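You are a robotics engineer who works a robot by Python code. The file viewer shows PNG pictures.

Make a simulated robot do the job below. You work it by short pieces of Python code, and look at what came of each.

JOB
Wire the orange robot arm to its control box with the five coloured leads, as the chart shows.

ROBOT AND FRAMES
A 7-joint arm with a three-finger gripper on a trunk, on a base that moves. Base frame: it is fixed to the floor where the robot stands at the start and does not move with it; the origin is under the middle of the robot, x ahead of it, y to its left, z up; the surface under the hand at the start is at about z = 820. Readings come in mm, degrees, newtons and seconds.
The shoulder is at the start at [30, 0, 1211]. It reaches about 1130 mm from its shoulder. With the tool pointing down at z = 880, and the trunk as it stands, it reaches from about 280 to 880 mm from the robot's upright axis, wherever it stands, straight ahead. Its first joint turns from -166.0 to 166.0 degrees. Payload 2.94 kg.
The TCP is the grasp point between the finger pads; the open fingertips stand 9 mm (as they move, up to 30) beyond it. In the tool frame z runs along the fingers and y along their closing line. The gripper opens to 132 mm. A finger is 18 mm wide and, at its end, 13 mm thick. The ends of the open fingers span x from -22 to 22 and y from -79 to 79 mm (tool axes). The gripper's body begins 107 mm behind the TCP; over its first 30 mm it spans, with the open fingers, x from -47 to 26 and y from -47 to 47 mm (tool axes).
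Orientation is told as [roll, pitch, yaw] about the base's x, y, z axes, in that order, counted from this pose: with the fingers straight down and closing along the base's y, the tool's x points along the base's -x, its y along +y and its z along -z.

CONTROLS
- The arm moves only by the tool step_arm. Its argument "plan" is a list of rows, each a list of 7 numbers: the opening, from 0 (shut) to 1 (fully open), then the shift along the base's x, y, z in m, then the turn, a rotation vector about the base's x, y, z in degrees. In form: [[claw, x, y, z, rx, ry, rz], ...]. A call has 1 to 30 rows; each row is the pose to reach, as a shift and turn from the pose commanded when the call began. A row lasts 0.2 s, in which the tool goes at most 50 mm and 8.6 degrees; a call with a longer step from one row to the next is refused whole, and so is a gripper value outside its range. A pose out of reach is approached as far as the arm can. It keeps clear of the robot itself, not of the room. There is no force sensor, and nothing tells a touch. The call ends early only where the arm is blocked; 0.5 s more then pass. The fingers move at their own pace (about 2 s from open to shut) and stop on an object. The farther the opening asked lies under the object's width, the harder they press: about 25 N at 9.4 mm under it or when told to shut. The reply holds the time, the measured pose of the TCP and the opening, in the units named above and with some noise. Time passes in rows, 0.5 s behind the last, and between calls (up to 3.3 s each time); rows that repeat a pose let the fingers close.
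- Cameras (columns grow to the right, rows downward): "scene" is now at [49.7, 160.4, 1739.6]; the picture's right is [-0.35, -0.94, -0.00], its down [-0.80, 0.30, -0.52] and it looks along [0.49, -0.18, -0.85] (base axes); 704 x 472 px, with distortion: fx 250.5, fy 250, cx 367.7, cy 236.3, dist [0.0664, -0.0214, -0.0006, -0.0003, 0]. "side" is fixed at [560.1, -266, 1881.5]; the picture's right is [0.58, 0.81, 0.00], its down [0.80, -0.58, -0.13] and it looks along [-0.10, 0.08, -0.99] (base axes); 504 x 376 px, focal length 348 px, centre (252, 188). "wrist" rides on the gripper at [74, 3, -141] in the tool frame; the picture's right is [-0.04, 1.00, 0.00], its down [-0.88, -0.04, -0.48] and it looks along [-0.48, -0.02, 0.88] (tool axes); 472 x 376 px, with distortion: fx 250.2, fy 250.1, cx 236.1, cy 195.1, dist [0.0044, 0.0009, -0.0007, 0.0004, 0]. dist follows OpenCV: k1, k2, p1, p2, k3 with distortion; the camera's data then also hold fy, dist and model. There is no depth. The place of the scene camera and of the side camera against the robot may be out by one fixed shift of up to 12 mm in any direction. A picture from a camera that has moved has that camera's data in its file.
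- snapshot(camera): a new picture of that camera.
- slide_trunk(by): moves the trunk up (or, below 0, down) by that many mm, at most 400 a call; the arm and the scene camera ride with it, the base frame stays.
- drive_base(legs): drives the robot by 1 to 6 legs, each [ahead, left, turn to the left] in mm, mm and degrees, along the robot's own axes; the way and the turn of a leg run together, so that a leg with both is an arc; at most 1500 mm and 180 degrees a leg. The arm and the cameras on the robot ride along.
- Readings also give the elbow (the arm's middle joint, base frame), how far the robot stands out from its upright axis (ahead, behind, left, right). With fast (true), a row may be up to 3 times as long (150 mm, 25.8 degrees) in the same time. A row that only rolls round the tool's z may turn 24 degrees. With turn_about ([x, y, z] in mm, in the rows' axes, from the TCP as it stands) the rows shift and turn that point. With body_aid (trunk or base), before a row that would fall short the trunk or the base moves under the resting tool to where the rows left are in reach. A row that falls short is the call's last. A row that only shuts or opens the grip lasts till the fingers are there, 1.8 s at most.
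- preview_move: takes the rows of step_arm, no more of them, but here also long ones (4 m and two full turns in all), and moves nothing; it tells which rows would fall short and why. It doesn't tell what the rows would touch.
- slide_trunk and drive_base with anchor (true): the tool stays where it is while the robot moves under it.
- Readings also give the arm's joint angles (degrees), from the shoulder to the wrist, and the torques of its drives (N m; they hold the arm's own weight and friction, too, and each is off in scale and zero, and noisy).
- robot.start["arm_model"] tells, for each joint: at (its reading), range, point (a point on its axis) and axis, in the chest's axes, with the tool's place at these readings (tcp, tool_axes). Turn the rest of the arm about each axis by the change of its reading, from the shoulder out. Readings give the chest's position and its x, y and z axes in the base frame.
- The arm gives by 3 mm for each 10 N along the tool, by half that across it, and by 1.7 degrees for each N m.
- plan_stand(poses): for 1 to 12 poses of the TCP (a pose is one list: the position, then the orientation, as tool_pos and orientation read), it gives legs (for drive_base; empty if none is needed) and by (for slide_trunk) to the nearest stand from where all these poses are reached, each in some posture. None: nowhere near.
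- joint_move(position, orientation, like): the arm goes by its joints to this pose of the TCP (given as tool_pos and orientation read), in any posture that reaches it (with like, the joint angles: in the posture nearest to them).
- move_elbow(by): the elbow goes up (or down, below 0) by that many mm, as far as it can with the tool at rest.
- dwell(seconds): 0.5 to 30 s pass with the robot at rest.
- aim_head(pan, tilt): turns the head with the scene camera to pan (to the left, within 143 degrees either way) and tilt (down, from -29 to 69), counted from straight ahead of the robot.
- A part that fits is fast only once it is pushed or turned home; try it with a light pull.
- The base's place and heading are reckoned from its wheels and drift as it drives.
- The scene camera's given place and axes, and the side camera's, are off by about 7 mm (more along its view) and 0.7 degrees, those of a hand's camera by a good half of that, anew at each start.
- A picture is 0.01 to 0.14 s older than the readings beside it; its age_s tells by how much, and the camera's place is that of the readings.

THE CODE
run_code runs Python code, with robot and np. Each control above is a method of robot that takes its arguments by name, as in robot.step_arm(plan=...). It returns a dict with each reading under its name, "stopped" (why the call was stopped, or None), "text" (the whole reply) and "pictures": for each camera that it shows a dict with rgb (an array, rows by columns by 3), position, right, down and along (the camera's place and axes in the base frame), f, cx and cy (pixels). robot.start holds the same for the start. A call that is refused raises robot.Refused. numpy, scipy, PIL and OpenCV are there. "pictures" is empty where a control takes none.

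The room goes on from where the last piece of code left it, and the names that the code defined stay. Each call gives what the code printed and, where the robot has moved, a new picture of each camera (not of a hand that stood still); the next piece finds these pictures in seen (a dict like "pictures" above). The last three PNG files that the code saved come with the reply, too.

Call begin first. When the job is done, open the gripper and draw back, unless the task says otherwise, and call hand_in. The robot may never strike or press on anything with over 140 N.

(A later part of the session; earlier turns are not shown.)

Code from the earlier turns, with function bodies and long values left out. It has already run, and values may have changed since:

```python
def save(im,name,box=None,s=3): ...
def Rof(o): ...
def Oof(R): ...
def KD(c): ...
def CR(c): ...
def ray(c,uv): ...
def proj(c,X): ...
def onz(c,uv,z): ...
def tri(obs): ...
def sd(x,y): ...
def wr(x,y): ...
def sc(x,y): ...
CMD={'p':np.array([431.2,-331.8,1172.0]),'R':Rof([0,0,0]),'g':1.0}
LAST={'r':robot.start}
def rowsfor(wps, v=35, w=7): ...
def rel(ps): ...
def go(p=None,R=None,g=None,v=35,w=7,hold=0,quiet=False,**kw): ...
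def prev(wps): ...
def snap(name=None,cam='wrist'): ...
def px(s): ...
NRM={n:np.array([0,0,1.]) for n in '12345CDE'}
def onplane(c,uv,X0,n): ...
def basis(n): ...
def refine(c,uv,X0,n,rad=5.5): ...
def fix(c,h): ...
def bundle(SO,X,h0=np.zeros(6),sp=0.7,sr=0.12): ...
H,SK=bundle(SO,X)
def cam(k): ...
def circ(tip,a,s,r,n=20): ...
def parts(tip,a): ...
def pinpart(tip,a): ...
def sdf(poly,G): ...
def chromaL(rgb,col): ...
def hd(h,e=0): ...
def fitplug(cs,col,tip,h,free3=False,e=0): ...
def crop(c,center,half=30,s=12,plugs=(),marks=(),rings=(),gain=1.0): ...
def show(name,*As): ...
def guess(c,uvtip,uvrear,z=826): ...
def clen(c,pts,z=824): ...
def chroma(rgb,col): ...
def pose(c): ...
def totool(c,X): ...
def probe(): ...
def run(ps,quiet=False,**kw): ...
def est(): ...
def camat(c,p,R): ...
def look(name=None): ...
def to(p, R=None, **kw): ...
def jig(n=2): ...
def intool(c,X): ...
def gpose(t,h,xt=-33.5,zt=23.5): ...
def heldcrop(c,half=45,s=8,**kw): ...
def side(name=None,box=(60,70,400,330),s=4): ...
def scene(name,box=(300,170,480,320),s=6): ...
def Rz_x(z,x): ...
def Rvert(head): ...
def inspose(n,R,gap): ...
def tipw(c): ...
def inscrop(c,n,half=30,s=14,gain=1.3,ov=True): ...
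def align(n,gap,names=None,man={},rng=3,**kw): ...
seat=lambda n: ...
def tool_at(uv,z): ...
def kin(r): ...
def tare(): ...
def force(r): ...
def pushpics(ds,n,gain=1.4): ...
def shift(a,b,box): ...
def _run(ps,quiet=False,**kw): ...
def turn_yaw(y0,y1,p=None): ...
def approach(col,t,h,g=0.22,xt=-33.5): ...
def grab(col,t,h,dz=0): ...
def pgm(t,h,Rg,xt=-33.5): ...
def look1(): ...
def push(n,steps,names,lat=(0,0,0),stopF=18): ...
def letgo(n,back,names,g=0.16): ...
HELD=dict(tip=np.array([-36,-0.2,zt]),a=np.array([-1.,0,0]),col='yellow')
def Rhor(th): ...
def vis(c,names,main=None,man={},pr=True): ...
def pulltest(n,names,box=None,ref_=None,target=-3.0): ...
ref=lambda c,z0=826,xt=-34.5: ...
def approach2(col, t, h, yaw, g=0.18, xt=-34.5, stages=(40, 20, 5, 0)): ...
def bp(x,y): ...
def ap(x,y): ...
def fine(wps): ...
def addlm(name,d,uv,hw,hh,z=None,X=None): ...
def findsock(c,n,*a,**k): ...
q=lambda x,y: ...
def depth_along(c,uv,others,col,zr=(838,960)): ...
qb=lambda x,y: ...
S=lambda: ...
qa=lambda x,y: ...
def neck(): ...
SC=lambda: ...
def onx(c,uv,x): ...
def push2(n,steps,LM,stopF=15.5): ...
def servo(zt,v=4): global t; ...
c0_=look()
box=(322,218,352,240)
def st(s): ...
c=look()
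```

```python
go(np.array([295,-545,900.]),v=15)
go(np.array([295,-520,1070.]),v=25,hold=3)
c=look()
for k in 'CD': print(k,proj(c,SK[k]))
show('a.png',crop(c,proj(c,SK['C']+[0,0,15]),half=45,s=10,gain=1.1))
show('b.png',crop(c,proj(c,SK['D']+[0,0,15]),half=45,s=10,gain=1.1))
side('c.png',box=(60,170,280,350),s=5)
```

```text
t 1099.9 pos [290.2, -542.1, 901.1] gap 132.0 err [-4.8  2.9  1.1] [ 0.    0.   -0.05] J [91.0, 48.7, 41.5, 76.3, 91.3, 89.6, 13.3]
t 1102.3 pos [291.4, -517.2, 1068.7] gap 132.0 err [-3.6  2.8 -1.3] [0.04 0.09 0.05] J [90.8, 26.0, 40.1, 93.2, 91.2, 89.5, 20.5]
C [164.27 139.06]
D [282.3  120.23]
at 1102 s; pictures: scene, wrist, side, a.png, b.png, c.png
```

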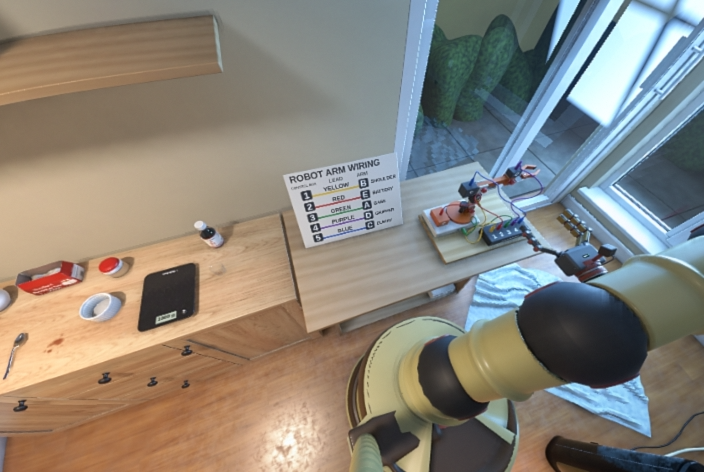

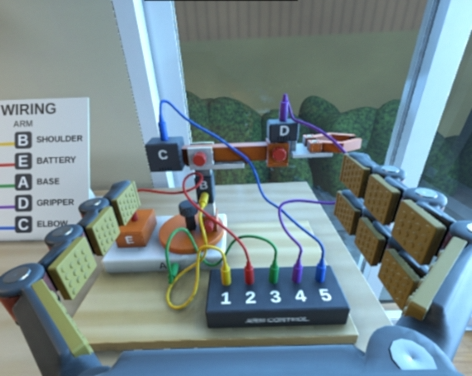

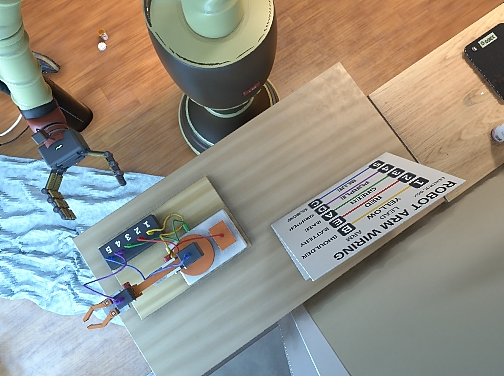

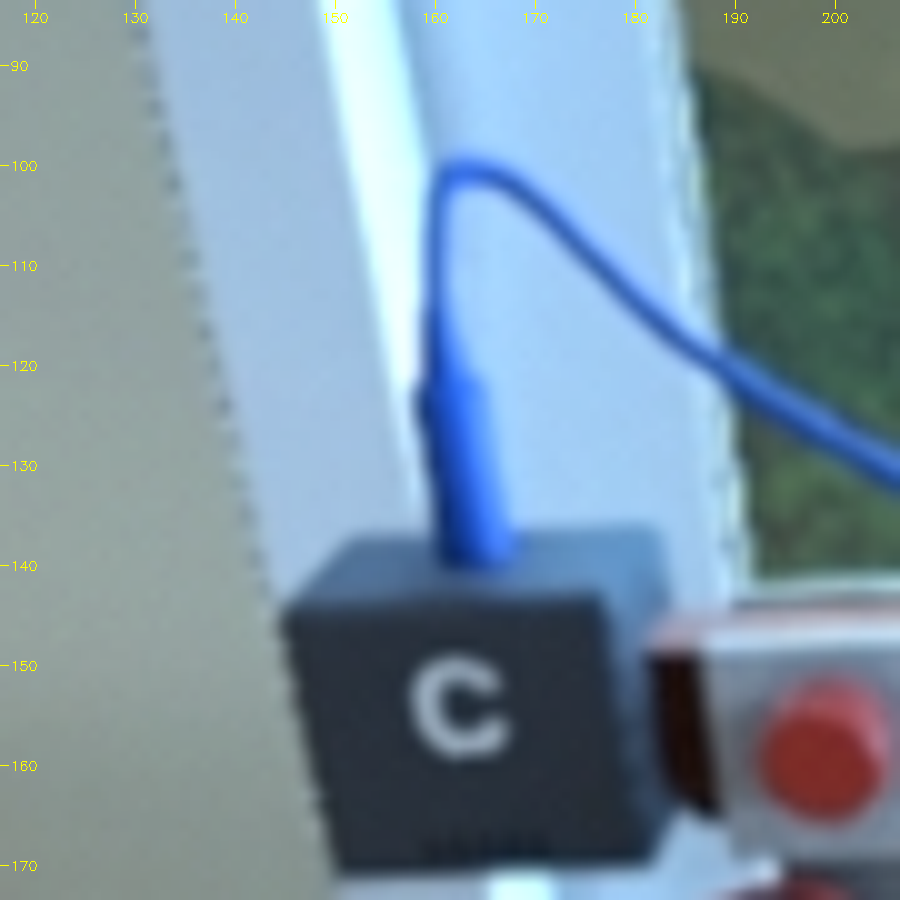

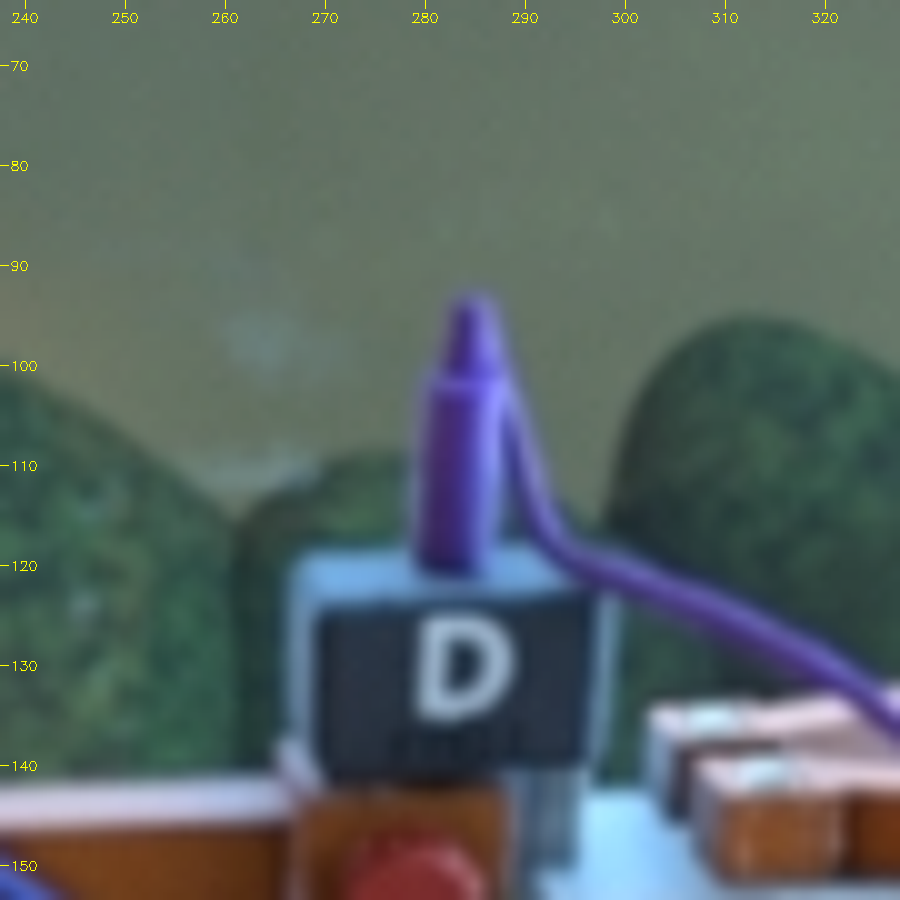

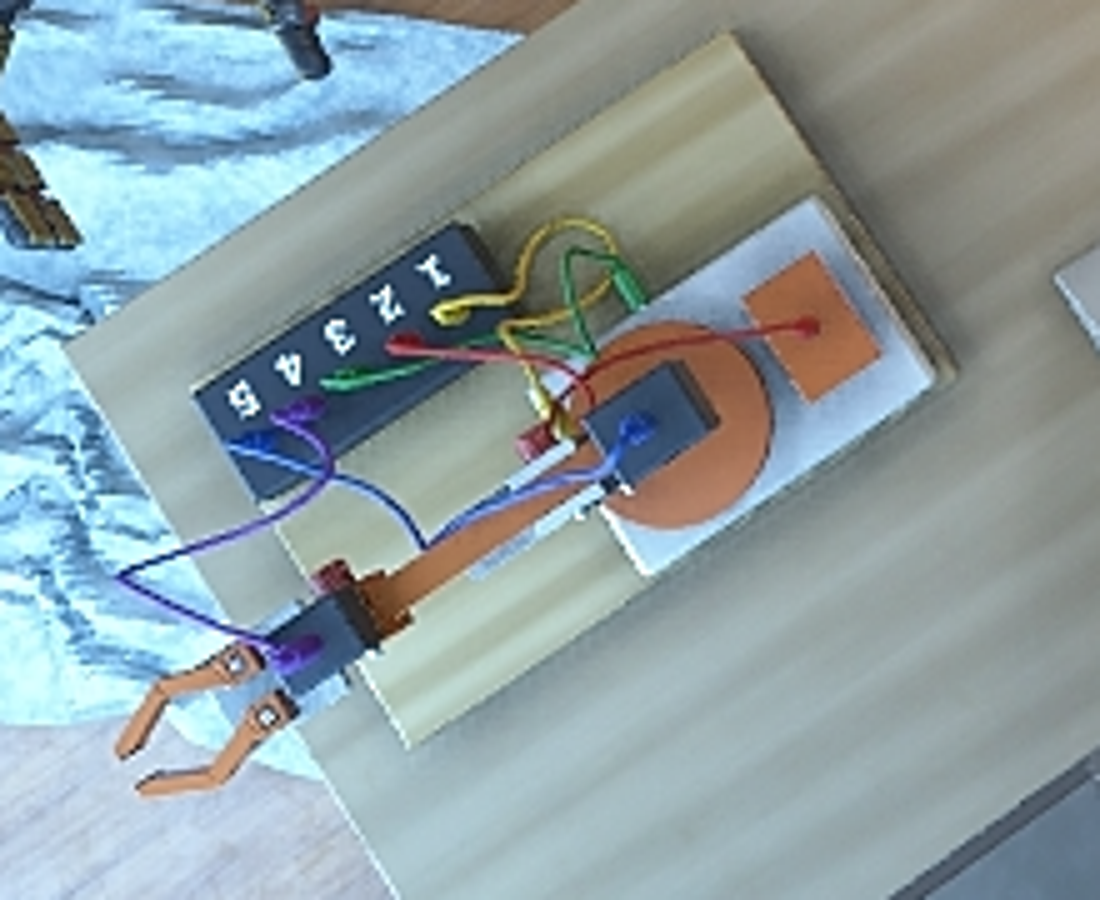

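```python
c0=look()
robot.dwell(seconds=10)
c1=look()
from PIL import Image
s0=robot.start['pictures']['side']['rgb']; s1=robot.snapshot(camera='side')['pictures']['side']['rgb']
Image.fromarray(np.hstack([s0,s1]).astype(np.uint8)).resize((2016,752),Image.LANCZOS).save('a.png')
a=c0['rgb'][80:330,90:380]; b=c1['rgb'][80:330,90:380]
Image.fromarray(np.hstack([a,b]).astype(np.uint8)).resize((290*2*3,250*3),Image.LANCZOS).save('b.png')
Image.fromarray(robot.start['pictures']['scene']['rgb'].astype(np.uint8)).save('c.png')
```

```text
at 1112 s; pictures: scene, wrist, side, b.png, c.png
```

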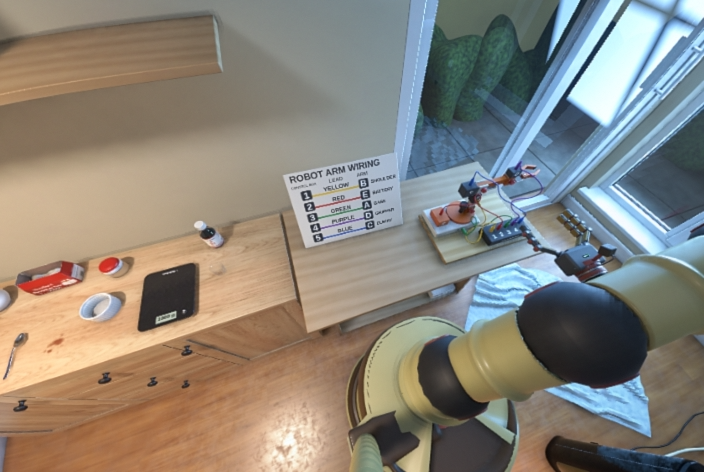

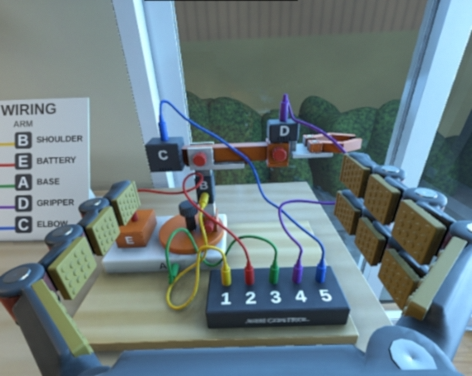

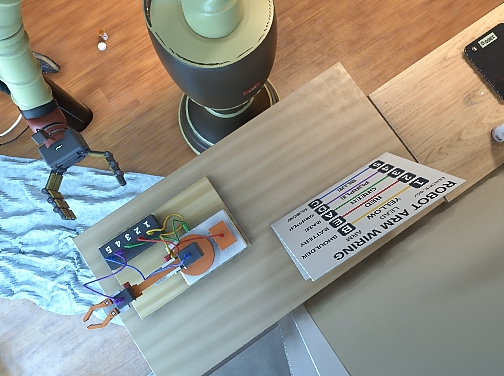

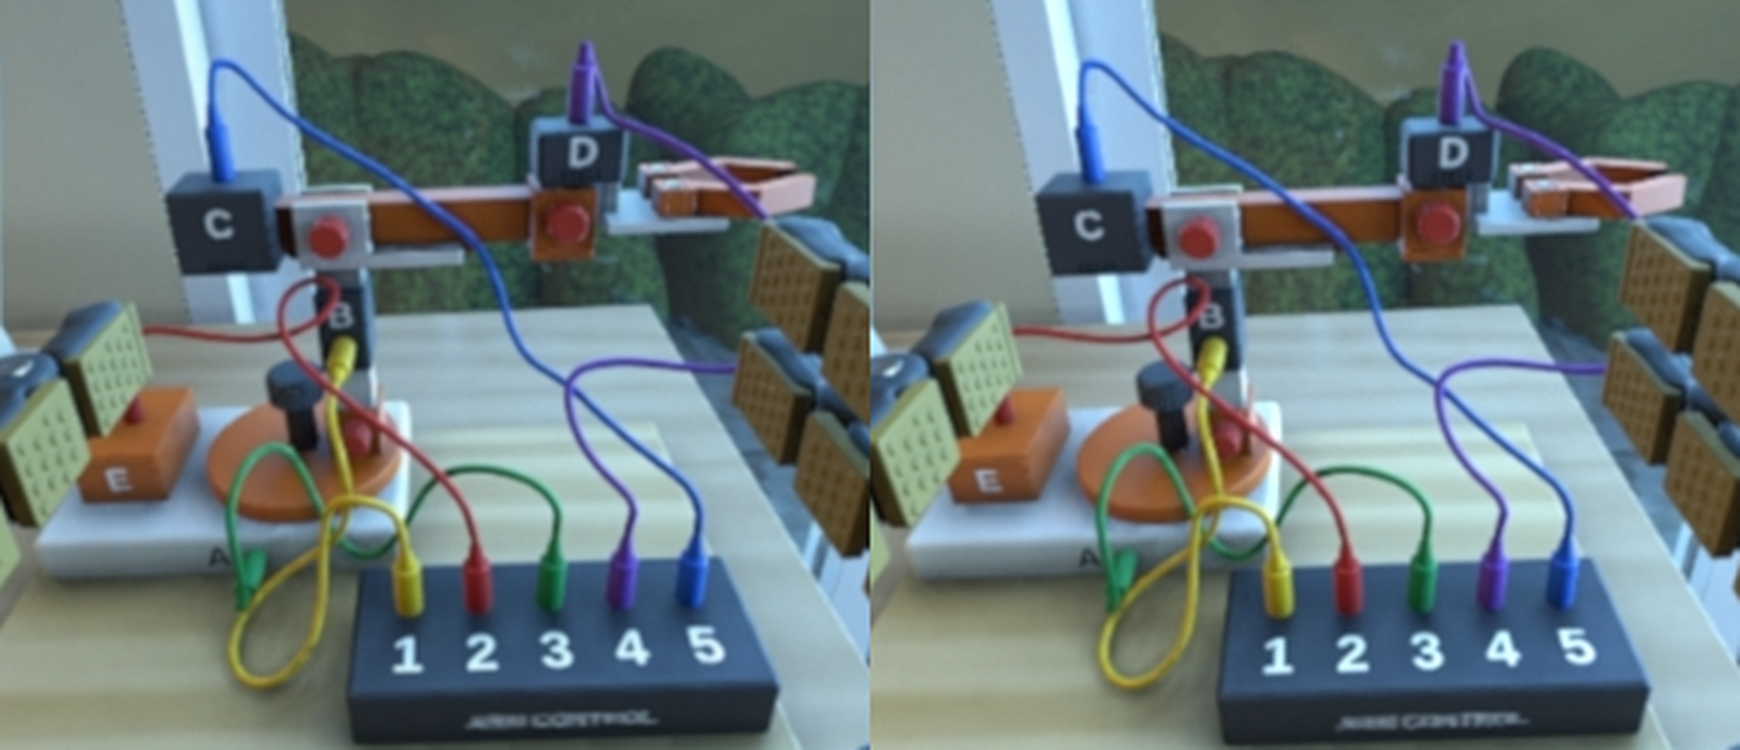

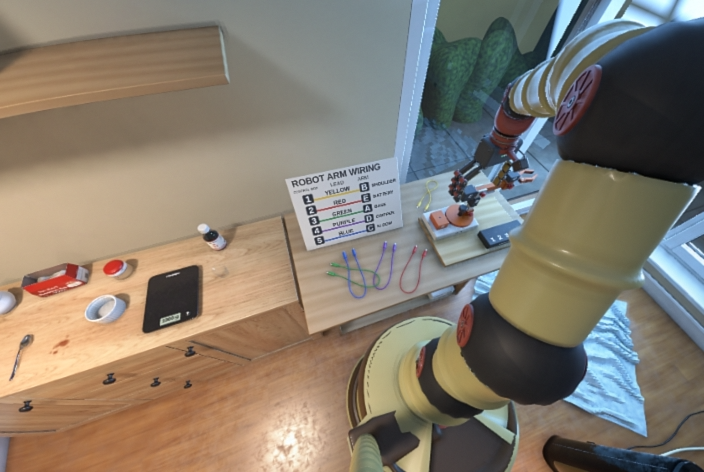

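```python
Image.fromarray(np.hstack([s0,s1]).astype(np.uint8)).resize((1512,564),Image.LANCZOS).save('cmp.png')
```

```text
at 1112 s; pictures: cmp.png
```

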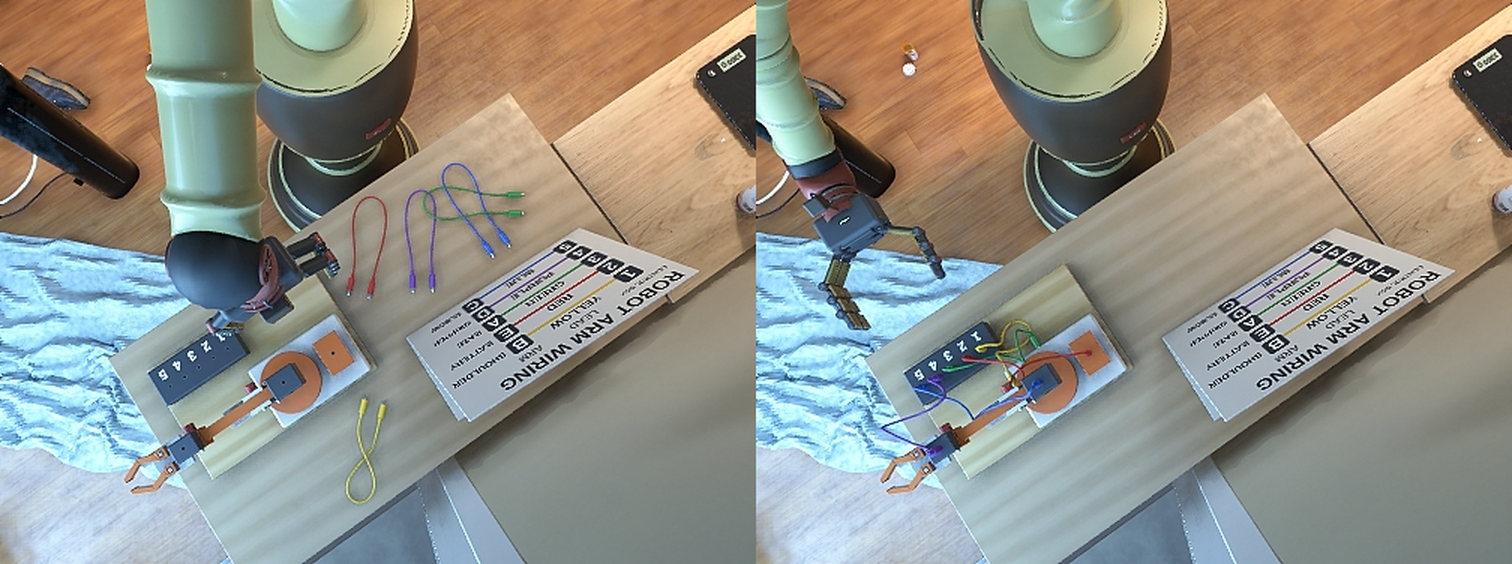

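Request:
hand_in()

```text
Handed in.
```

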